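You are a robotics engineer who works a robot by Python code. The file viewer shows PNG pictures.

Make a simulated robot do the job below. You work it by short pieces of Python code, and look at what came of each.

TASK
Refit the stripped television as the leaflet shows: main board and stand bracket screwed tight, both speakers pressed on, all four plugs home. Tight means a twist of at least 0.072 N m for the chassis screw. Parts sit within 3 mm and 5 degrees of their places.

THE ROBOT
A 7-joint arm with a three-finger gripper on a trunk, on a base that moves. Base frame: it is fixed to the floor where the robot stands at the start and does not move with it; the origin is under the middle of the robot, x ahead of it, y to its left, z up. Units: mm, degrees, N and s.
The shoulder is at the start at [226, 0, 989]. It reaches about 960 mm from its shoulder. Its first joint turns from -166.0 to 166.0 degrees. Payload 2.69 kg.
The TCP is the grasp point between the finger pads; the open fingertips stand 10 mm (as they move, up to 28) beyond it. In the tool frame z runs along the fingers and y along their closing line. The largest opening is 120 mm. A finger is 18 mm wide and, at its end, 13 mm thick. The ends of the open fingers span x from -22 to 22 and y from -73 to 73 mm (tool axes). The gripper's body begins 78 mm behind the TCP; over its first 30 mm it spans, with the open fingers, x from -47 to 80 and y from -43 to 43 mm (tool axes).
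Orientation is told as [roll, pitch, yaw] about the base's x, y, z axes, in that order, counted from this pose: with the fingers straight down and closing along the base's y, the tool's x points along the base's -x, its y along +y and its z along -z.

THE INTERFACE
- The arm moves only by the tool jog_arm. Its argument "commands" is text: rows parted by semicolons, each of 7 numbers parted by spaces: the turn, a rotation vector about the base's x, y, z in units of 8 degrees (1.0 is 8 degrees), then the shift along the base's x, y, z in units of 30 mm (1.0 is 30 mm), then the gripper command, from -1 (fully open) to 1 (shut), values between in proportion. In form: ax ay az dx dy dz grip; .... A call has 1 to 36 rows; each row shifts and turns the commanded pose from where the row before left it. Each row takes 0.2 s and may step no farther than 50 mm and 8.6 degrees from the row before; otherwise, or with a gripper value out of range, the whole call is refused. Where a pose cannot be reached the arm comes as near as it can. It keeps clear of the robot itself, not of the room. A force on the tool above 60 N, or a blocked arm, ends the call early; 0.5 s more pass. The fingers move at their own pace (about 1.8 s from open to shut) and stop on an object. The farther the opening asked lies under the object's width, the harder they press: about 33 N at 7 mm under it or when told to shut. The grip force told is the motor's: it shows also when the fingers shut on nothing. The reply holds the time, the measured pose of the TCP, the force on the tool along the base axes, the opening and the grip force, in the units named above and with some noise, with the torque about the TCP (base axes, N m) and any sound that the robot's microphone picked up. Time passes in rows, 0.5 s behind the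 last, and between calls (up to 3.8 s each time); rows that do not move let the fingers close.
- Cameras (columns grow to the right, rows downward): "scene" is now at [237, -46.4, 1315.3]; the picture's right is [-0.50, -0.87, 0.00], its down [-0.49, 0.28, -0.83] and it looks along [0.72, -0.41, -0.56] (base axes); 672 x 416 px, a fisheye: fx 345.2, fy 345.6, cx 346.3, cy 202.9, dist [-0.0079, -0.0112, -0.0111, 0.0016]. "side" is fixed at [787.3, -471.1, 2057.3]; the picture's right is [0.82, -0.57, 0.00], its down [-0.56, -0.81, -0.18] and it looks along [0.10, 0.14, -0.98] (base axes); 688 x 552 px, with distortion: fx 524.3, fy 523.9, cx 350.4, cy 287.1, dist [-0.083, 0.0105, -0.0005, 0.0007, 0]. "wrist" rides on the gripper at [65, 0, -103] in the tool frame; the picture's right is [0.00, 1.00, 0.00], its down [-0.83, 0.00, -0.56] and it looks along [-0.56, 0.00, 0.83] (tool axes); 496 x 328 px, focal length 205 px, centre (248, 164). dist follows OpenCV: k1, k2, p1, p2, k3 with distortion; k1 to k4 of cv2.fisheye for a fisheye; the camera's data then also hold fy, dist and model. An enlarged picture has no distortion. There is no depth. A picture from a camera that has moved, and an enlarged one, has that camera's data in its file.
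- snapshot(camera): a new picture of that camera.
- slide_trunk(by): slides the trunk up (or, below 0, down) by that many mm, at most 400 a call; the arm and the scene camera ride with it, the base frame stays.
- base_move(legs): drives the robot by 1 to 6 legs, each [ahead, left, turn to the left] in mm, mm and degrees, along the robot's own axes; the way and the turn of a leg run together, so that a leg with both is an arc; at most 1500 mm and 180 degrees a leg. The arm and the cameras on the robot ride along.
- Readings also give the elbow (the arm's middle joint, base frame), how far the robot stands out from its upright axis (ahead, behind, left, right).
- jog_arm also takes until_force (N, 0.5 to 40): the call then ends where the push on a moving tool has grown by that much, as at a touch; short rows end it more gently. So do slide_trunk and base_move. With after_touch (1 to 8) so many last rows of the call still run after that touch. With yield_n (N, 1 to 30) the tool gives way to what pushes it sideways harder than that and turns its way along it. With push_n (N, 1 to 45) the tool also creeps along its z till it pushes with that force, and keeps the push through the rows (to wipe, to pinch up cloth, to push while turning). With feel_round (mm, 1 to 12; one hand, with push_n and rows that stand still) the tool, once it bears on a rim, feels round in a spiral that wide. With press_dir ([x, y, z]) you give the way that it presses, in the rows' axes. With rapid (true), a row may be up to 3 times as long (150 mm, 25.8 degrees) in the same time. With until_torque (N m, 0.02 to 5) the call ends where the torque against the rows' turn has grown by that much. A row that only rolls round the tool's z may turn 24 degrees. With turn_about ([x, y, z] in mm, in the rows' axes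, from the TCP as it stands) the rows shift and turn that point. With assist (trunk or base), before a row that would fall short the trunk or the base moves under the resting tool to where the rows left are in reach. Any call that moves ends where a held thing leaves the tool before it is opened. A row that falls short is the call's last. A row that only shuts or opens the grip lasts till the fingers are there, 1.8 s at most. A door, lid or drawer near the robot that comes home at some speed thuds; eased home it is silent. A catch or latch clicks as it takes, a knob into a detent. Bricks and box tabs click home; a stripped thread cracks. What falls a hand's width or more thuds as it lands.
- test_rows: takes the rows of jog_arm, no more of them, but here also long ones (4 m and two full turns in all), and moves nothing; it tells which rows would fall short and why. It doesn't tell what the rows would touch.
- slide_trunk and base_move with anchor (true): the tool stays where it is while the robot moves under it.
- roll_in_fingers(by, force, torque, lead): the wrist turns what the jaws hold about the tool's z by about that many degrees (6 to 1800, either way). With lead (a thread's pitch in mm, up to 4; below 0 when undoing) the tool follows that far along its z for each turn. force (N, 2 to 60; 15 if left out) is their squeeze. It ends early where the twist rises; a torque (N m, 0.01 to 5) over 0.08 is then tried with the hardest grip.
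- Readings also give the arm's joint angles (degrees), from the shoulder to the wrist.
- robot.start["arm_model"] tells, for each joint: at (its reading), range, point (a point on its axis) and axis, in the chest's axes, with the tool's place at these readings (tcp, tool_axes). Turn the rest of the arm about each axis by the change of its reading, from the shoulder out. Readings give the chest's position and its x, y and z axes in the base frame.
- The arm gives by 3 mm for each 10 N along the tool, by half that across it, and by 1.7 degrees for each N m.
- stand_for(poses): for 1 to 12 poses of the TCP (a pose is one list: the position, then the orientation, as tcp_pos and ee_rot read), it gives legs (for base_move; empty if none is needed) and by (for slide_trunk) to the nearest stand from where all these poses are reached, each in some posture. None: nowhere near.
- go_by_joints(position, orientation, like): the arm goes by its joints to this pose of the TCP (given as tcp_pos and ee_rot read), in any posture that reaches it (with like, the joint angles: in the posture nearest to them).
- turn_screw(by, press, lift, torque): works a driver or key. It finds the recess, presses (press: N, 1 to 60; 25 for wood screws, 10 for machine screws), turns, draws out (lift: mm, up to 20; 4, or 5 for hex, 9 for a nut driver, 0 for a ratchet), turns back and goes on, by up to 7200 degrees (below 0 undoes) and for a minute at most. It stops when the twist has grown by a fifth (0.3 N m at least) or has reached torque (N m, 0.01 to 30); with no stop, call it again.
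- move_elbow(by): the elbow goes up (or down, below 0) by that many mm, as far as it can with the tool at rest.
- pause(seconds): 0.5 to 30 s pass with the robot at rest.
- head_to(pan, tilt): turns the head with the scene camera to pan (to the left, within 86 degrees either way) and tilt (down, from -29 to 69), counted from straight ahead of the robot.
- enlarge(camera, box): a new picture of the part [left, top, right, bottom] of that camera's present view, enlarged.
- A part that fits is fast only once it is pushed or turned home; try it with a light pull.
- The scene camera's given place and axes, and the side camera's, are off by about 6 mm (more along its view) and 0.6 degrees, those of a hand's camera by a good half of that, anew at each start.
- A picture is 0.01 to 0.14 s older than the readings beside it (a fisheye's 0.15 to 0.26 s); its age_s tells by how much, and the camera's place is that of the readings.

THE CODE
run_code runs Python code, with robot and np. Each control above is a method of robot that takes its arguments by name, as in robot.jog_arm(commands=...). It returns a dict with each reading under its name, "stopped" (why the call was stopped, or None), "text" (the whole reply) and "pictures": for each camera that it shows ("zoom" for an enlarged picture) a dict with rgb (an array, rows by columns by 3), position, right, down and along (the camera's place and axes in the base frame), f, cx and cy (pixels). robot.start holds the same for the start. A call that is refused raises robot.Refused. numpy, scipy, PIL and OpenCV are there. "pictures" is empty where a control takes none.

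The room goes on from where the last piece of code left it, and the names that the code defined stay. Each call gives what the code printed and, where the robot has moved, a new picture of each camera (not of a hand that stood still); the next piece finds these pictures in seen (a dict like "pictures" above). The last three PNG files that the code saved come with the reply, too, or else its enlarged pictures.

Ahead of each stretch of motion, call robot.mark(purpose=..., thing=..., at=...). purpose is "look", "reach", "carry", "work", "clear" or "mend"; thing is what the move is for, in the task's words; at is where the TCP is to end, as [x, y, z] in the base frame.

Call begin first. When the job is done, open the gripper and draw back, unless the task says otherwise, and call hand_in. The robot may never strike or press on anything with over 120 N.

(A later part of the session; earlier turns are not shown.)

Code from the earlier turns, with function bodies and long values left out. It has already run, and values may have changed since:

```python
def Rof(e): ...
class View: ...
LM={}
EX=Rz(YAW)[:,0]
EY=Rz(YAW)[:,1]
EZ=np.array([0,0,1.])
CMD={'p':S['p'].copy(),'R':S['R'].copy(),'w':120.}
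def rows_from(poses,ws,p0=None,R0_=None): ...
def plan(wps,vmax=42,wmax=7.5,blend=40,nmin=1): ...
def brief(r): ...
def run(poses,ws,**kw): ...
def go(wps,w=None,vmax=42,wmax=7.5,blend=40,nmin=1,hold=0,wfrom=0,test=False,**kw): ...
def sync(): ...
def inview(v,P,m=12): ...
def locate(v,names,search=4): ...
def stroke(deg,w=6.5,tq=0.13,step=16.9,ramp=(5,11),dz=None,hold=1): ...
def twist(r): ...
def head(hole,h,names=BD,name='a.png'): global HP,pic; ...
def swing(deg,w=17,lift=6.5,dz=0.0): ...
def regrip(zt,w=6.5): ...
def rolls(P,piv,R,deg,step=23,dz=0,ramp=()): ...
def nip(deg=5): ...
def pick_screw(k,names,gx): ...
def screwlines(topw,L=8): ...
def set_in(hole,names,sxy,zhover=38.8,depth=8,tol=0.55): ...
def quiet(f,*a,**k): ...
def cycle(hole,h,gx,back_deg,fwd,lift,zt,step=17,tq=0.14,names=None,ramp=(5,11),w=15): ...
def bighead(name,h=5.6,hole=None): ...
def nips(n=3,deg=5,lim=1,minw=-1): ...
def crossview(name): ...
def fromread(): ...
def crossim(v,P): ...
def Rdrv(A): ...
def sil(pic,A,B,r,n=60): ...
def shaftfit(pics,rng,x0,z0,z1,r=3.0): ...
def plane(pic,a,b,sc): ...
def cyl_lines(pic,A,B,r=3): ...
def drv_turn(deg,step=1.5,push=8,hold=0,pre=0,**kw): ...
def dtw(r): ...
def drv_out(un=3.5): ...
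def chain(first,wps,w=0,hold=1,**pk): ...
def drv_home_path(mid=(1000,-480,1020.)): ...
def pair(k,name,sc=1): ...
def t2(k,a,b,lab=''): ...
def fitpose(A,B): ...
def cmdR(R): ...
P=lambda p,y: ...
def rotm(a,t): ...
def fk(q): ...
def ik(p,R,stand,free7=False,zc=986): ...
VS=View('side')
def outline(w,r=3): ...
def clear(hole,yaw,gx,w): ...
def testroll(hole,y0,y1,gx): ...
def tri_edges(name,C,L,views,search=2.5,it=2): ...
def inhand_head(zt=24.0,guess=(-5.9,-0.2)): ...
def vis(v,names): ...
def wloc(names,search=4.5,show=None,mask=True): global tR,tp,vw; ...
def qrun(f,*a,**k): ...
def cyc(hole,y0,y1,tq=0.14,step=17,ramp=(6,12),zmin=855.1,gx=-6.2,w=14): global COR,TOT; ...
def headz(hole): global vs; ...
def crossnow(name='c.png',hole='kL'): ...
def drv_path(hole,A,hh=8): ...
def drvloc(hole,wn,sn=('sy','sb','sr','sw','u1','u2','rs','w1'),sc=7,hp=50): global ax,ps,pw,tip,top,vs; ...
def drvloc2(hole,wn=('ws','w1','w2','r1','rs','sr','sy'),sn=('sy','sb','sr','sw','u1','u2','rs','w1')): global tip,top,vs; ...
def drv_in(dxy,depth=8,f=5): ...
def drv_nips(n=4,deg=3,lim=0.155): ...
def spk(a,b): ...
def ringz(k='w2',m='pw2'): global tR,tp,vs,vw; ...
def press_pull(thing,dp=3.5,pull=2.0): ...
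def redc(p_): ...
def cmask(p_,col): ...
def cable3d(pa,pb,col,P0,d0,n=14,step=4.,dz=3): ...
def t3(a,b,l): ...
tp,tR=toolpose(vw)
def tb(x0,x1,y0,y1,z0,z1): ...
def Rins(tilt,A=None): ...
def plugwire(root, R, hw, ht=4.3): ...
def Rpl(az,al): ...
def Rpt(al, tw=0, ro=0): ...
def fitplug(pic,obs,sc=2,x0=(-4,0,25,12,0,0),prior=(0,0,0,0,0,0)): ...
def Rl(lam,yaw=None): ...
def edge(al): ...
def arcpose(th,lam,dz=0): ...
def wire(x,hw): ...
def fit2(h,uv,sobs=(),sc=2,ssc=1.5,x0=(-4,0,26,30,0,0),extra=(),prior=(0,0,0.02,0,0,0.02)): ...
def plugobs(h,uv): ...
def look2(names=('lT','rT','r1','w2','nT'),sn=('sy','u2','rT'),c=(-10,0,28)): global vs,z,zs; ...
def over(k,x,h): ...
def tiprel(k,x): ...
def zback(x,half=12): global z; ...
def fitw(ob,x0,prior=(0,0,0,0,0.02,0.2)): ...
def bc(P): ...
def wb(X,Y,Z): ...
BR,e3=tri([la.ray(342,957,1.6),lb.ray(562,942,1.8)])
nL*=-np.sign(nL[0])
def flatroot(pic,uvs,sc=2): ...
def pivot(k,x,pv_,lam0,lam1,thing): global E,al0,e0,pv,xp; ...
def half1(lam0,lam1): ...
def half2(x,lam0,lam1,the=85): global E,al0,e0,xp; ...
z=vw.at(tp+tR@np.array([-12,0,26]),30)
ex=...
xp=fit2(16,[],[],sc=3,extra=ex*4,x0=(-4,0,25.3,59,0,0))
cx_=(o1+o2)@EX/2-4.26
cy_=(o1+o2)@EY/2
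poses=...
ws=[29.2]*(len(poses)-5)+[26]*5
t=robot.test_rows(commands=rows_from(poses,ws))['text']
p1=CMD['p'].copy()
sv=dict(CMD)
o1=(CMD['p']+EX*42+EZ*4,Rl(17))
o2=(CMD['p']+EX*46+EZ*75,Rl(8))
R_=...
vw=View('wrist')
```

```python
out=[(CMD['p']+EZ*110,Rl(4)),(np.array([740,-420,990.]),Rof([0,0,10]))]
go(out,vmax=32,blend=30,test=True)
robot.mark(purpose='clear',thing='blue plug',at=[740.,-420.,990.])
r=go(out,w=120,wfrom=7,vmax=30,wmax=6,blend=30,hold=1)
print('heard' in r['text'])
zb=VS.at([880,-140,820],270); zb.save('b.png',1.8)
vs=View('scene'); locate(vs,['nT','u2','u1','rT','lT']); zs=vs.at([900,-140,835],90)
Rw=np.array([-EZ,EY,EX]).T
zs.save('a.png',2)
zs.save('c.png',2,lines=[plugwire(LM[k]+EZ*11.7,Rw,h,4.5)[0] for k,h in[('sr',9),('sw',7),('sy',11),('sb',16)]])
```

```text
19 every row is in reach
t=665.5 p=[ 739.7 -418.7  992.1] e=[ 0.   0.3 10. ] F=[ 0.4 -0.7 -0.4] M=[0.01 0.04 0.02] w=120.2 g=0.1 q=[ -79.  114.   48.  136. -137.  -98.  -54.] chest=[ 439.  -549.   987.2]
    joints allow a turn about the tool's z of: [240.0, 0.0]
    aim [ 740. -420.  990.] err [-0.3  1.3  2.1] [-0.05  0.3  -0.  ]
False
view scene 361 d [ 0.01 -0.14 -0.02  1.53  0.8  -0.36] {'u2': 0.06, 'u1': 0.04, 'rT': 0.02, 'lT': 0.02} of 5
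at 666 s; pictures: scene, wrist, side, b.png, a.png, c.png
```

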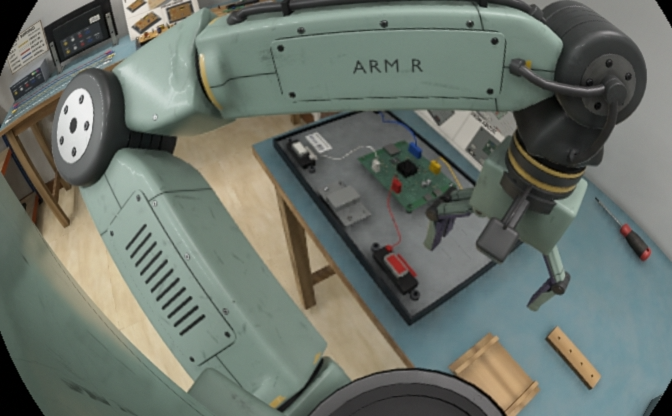

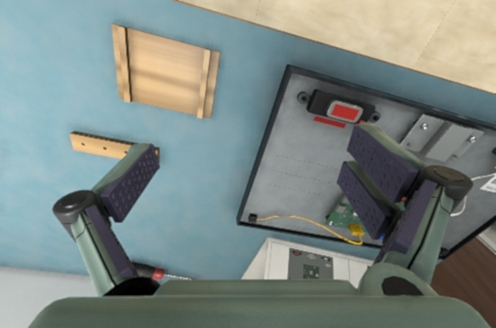

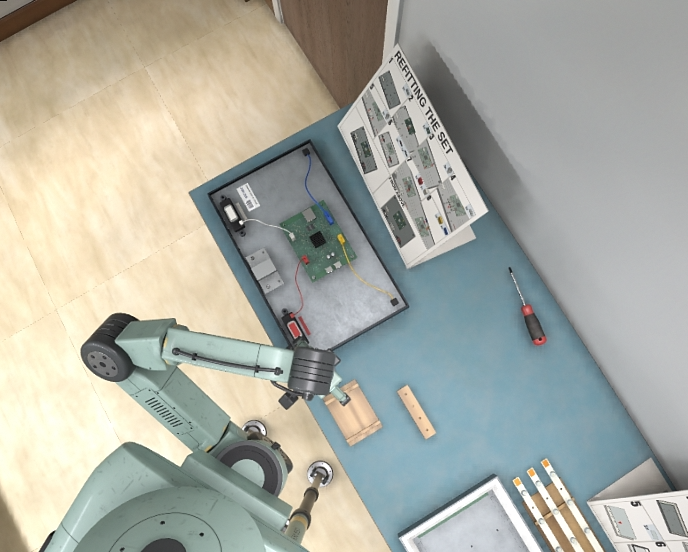

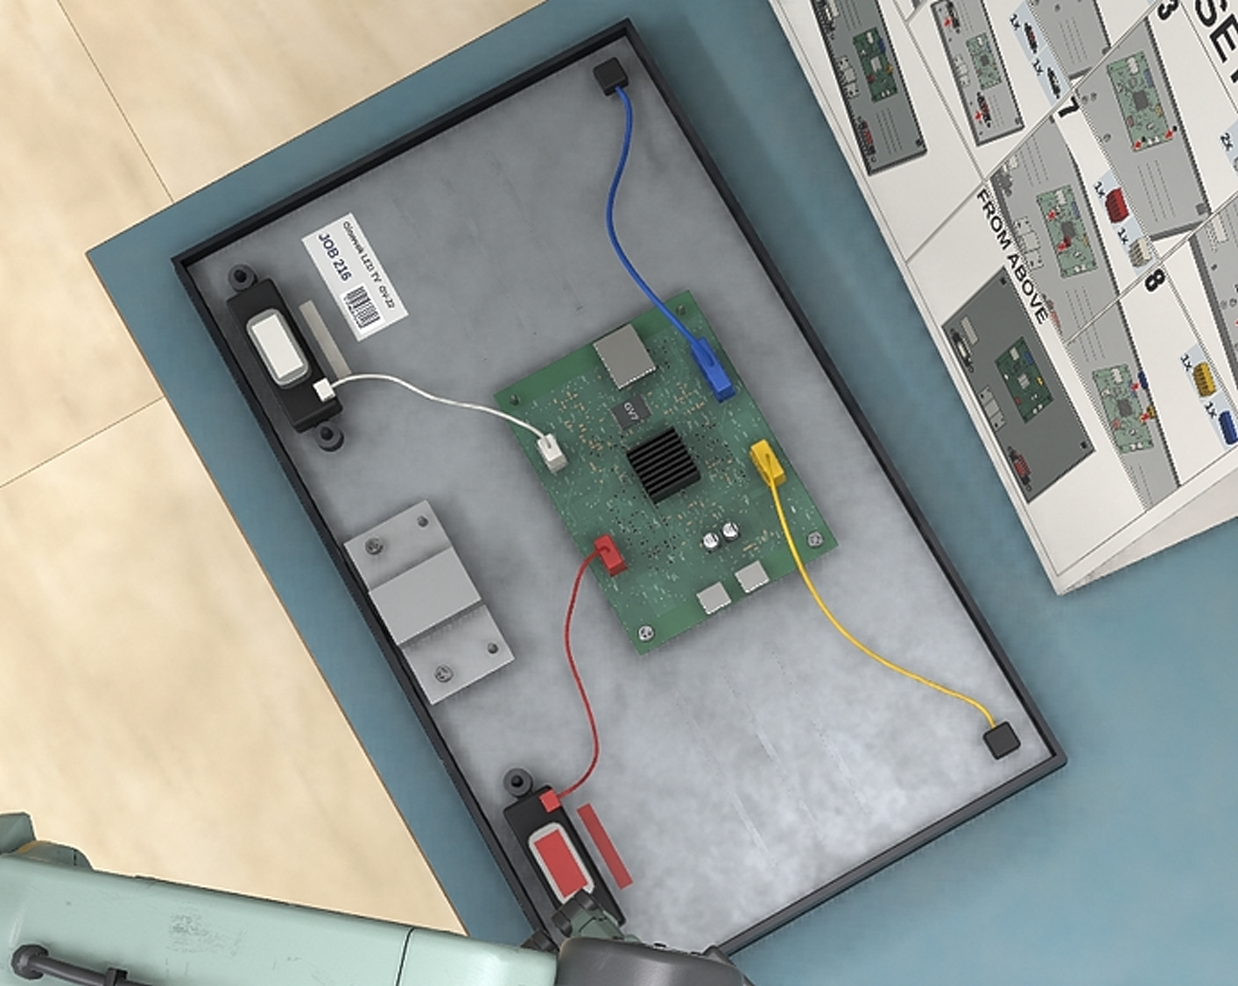

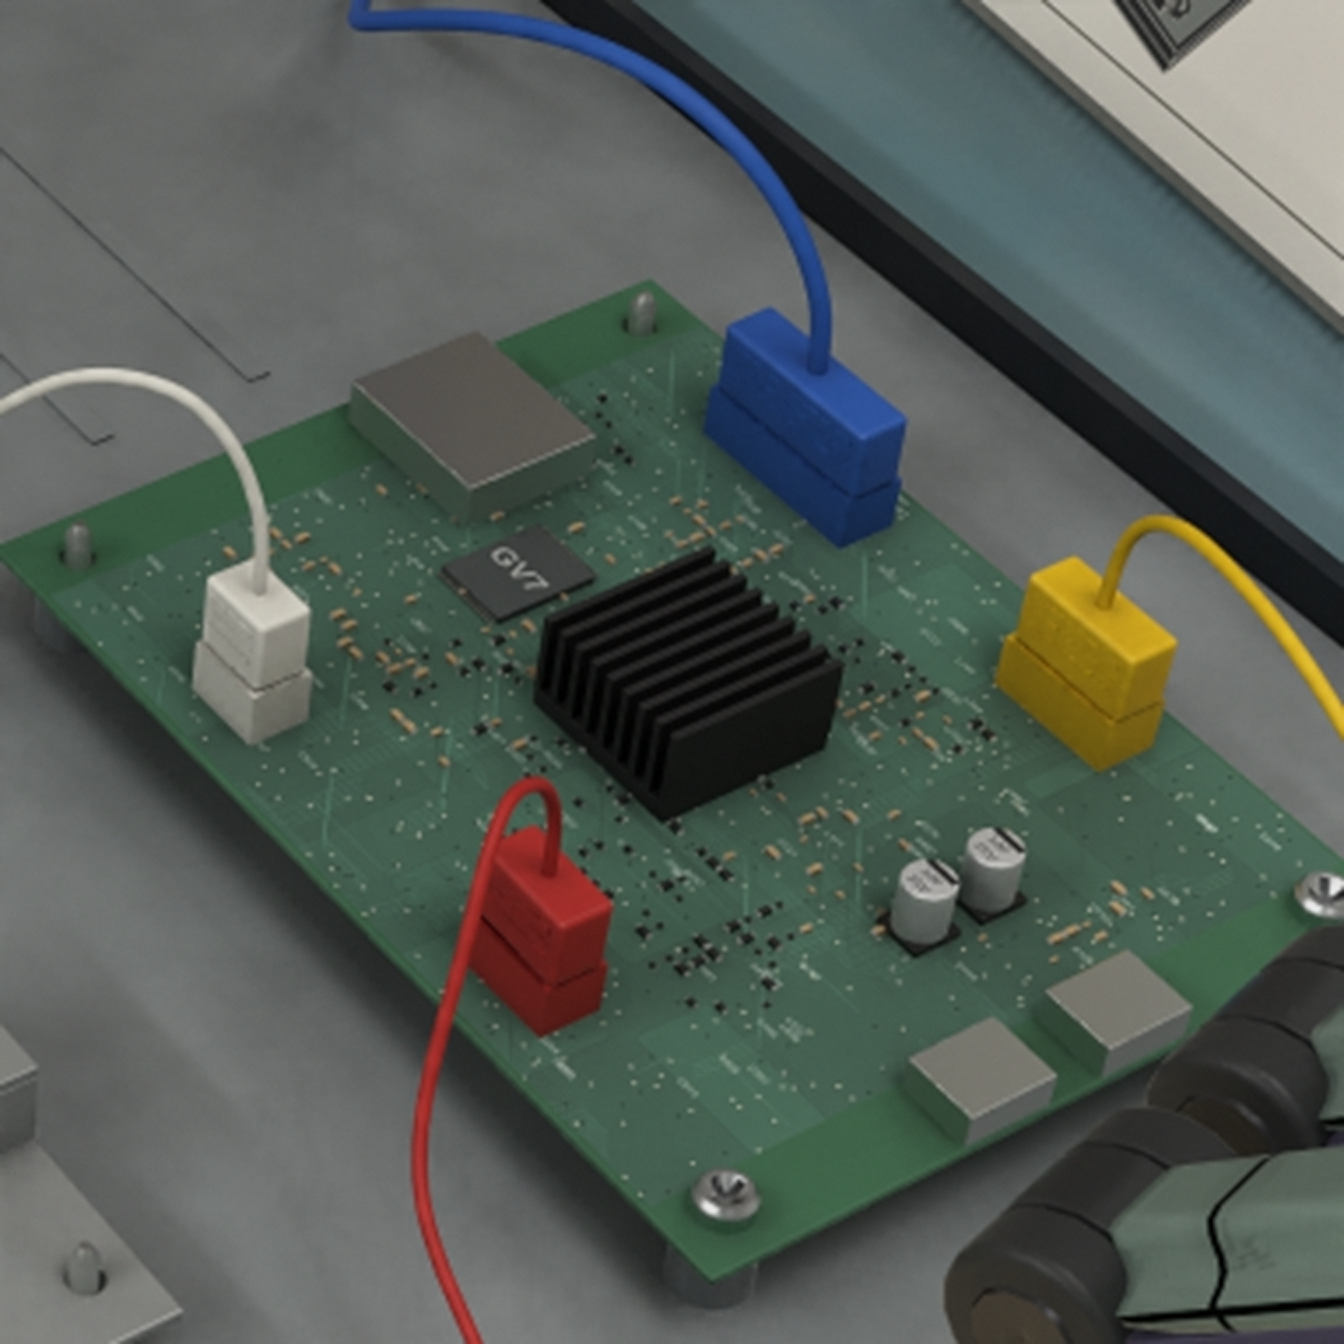

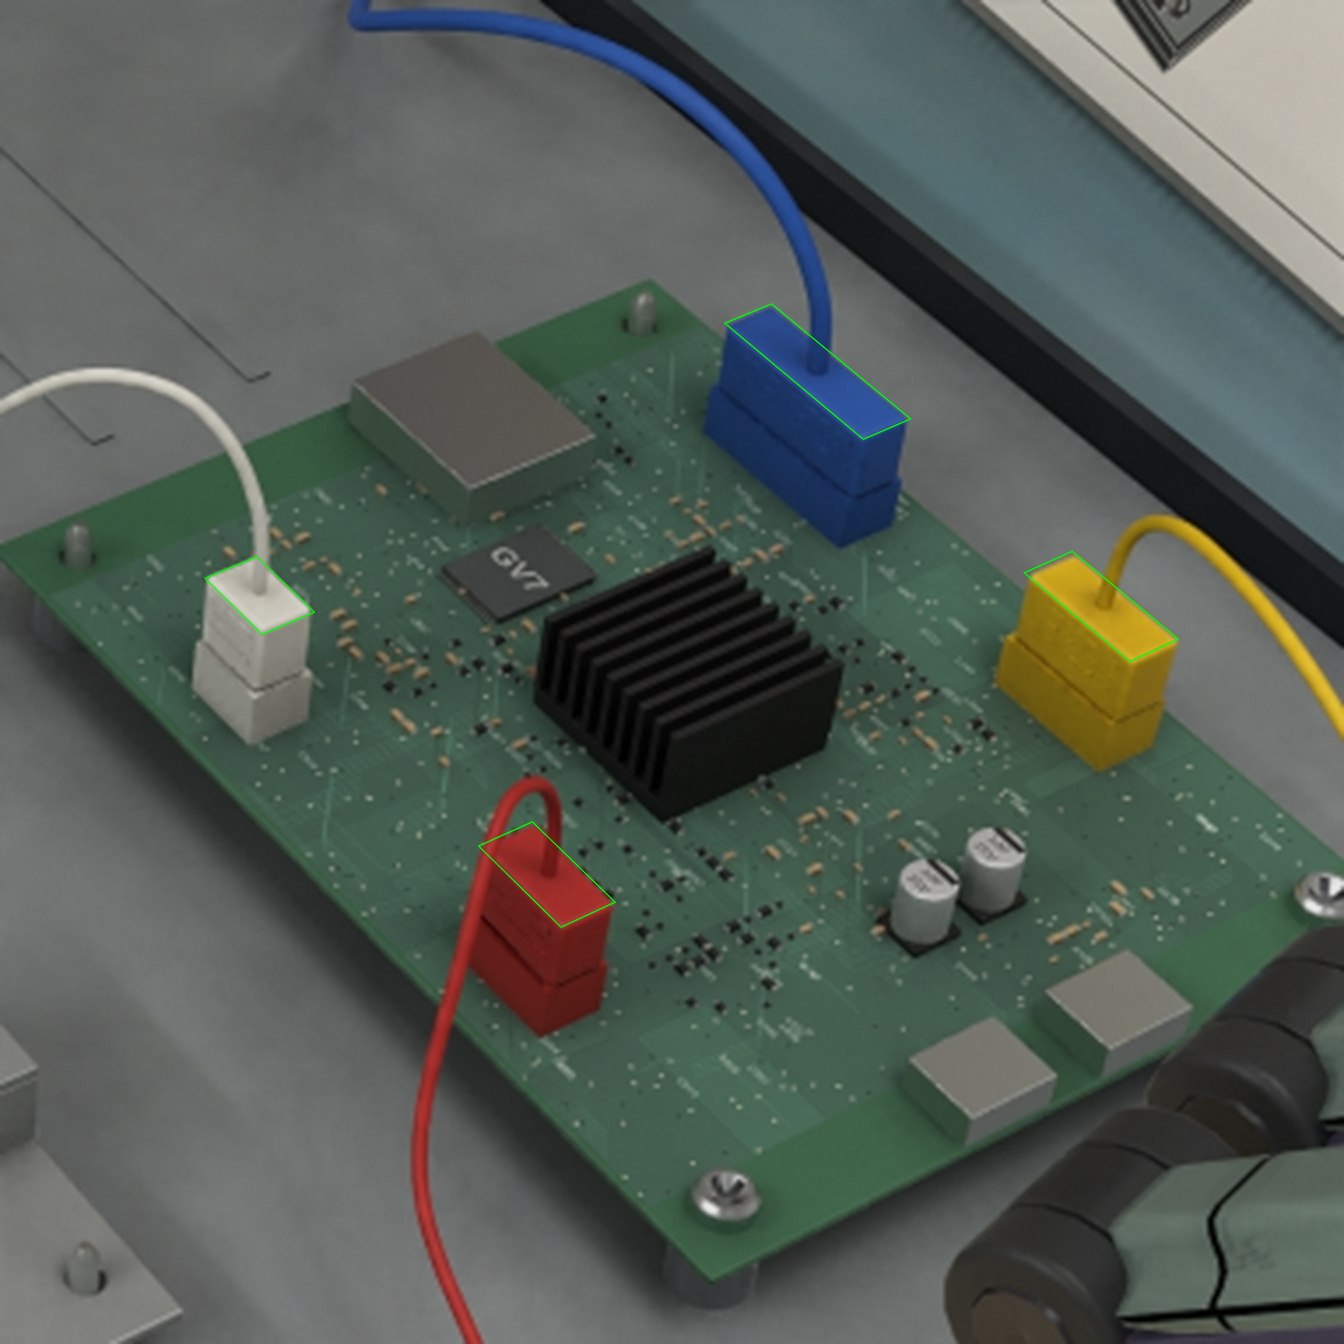

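```python
a=vs.at(np.array([765,35,825.]),60); a.save('a.png',1.5,pts=[LM['w1'],LM['w2']])
b=vs.at(np.array([740,-293,825.]),60); b.save('b.png',1.5,pts=[LM['r1'],LM['r2']])
c=vs.at(np.array([760,-130,825.]),50); c.save('c.png',1.5)
```

```text
at 666 s; pictures: a.png, b.png, c.png
```

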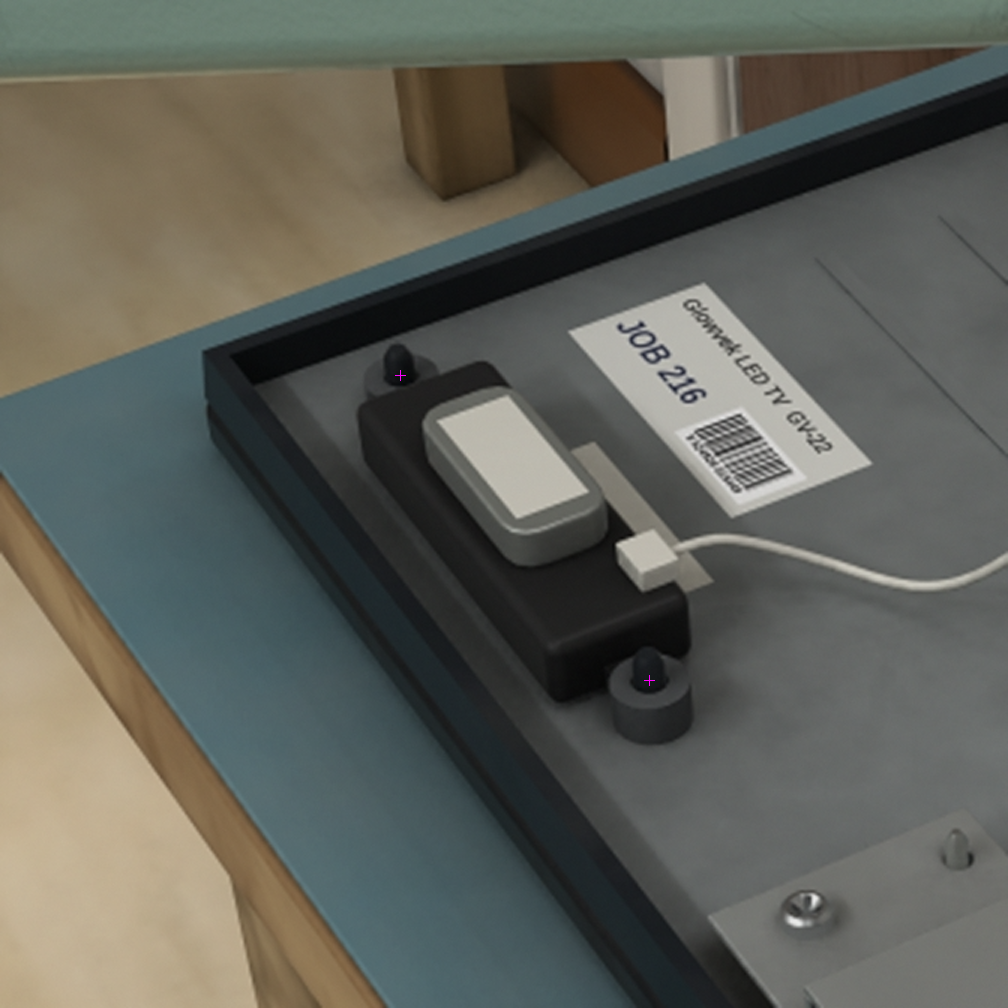

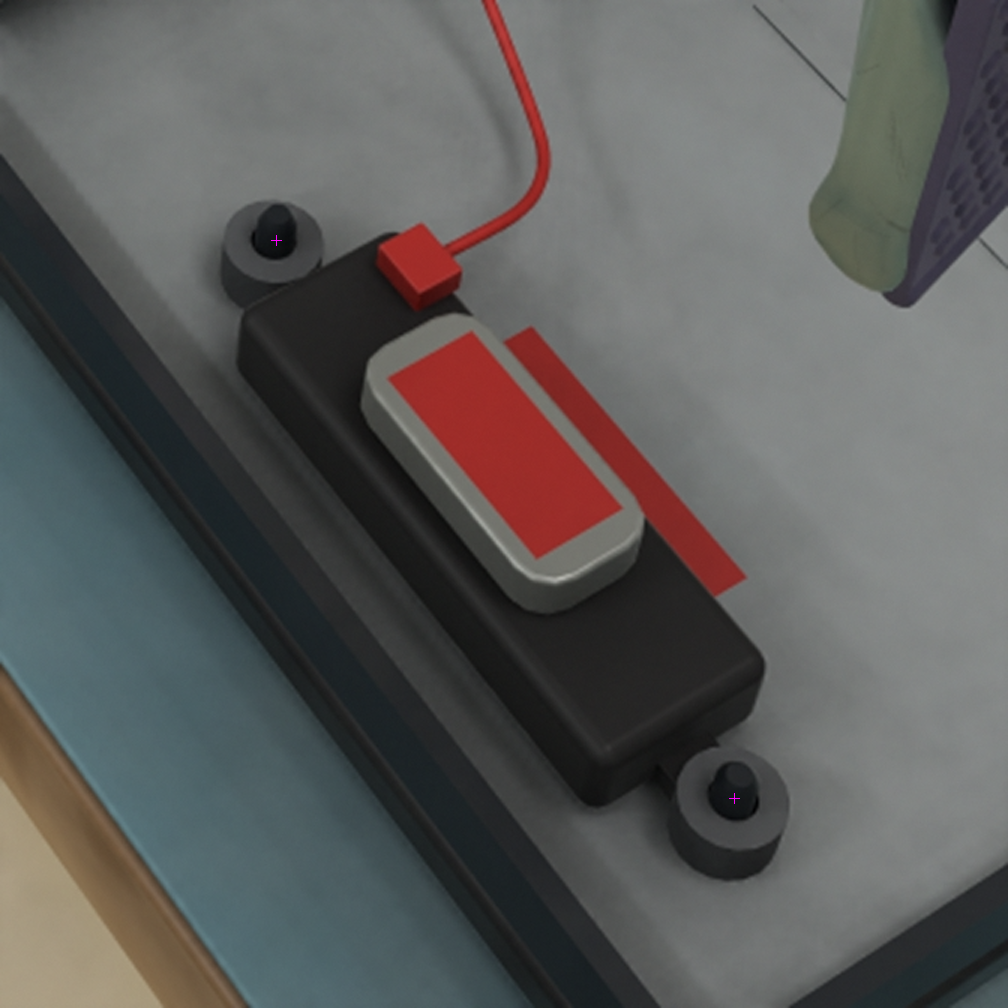

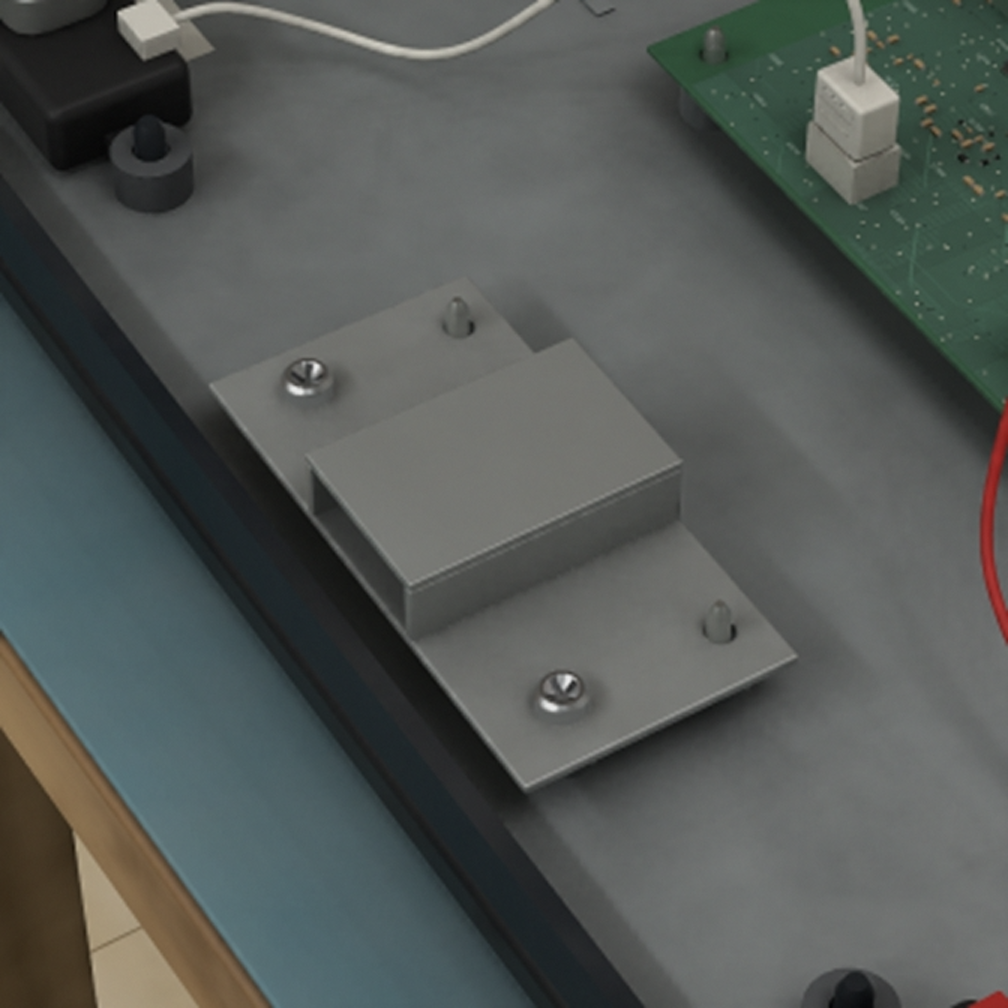

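Request:
hand_in()

```text
Handed in.
```

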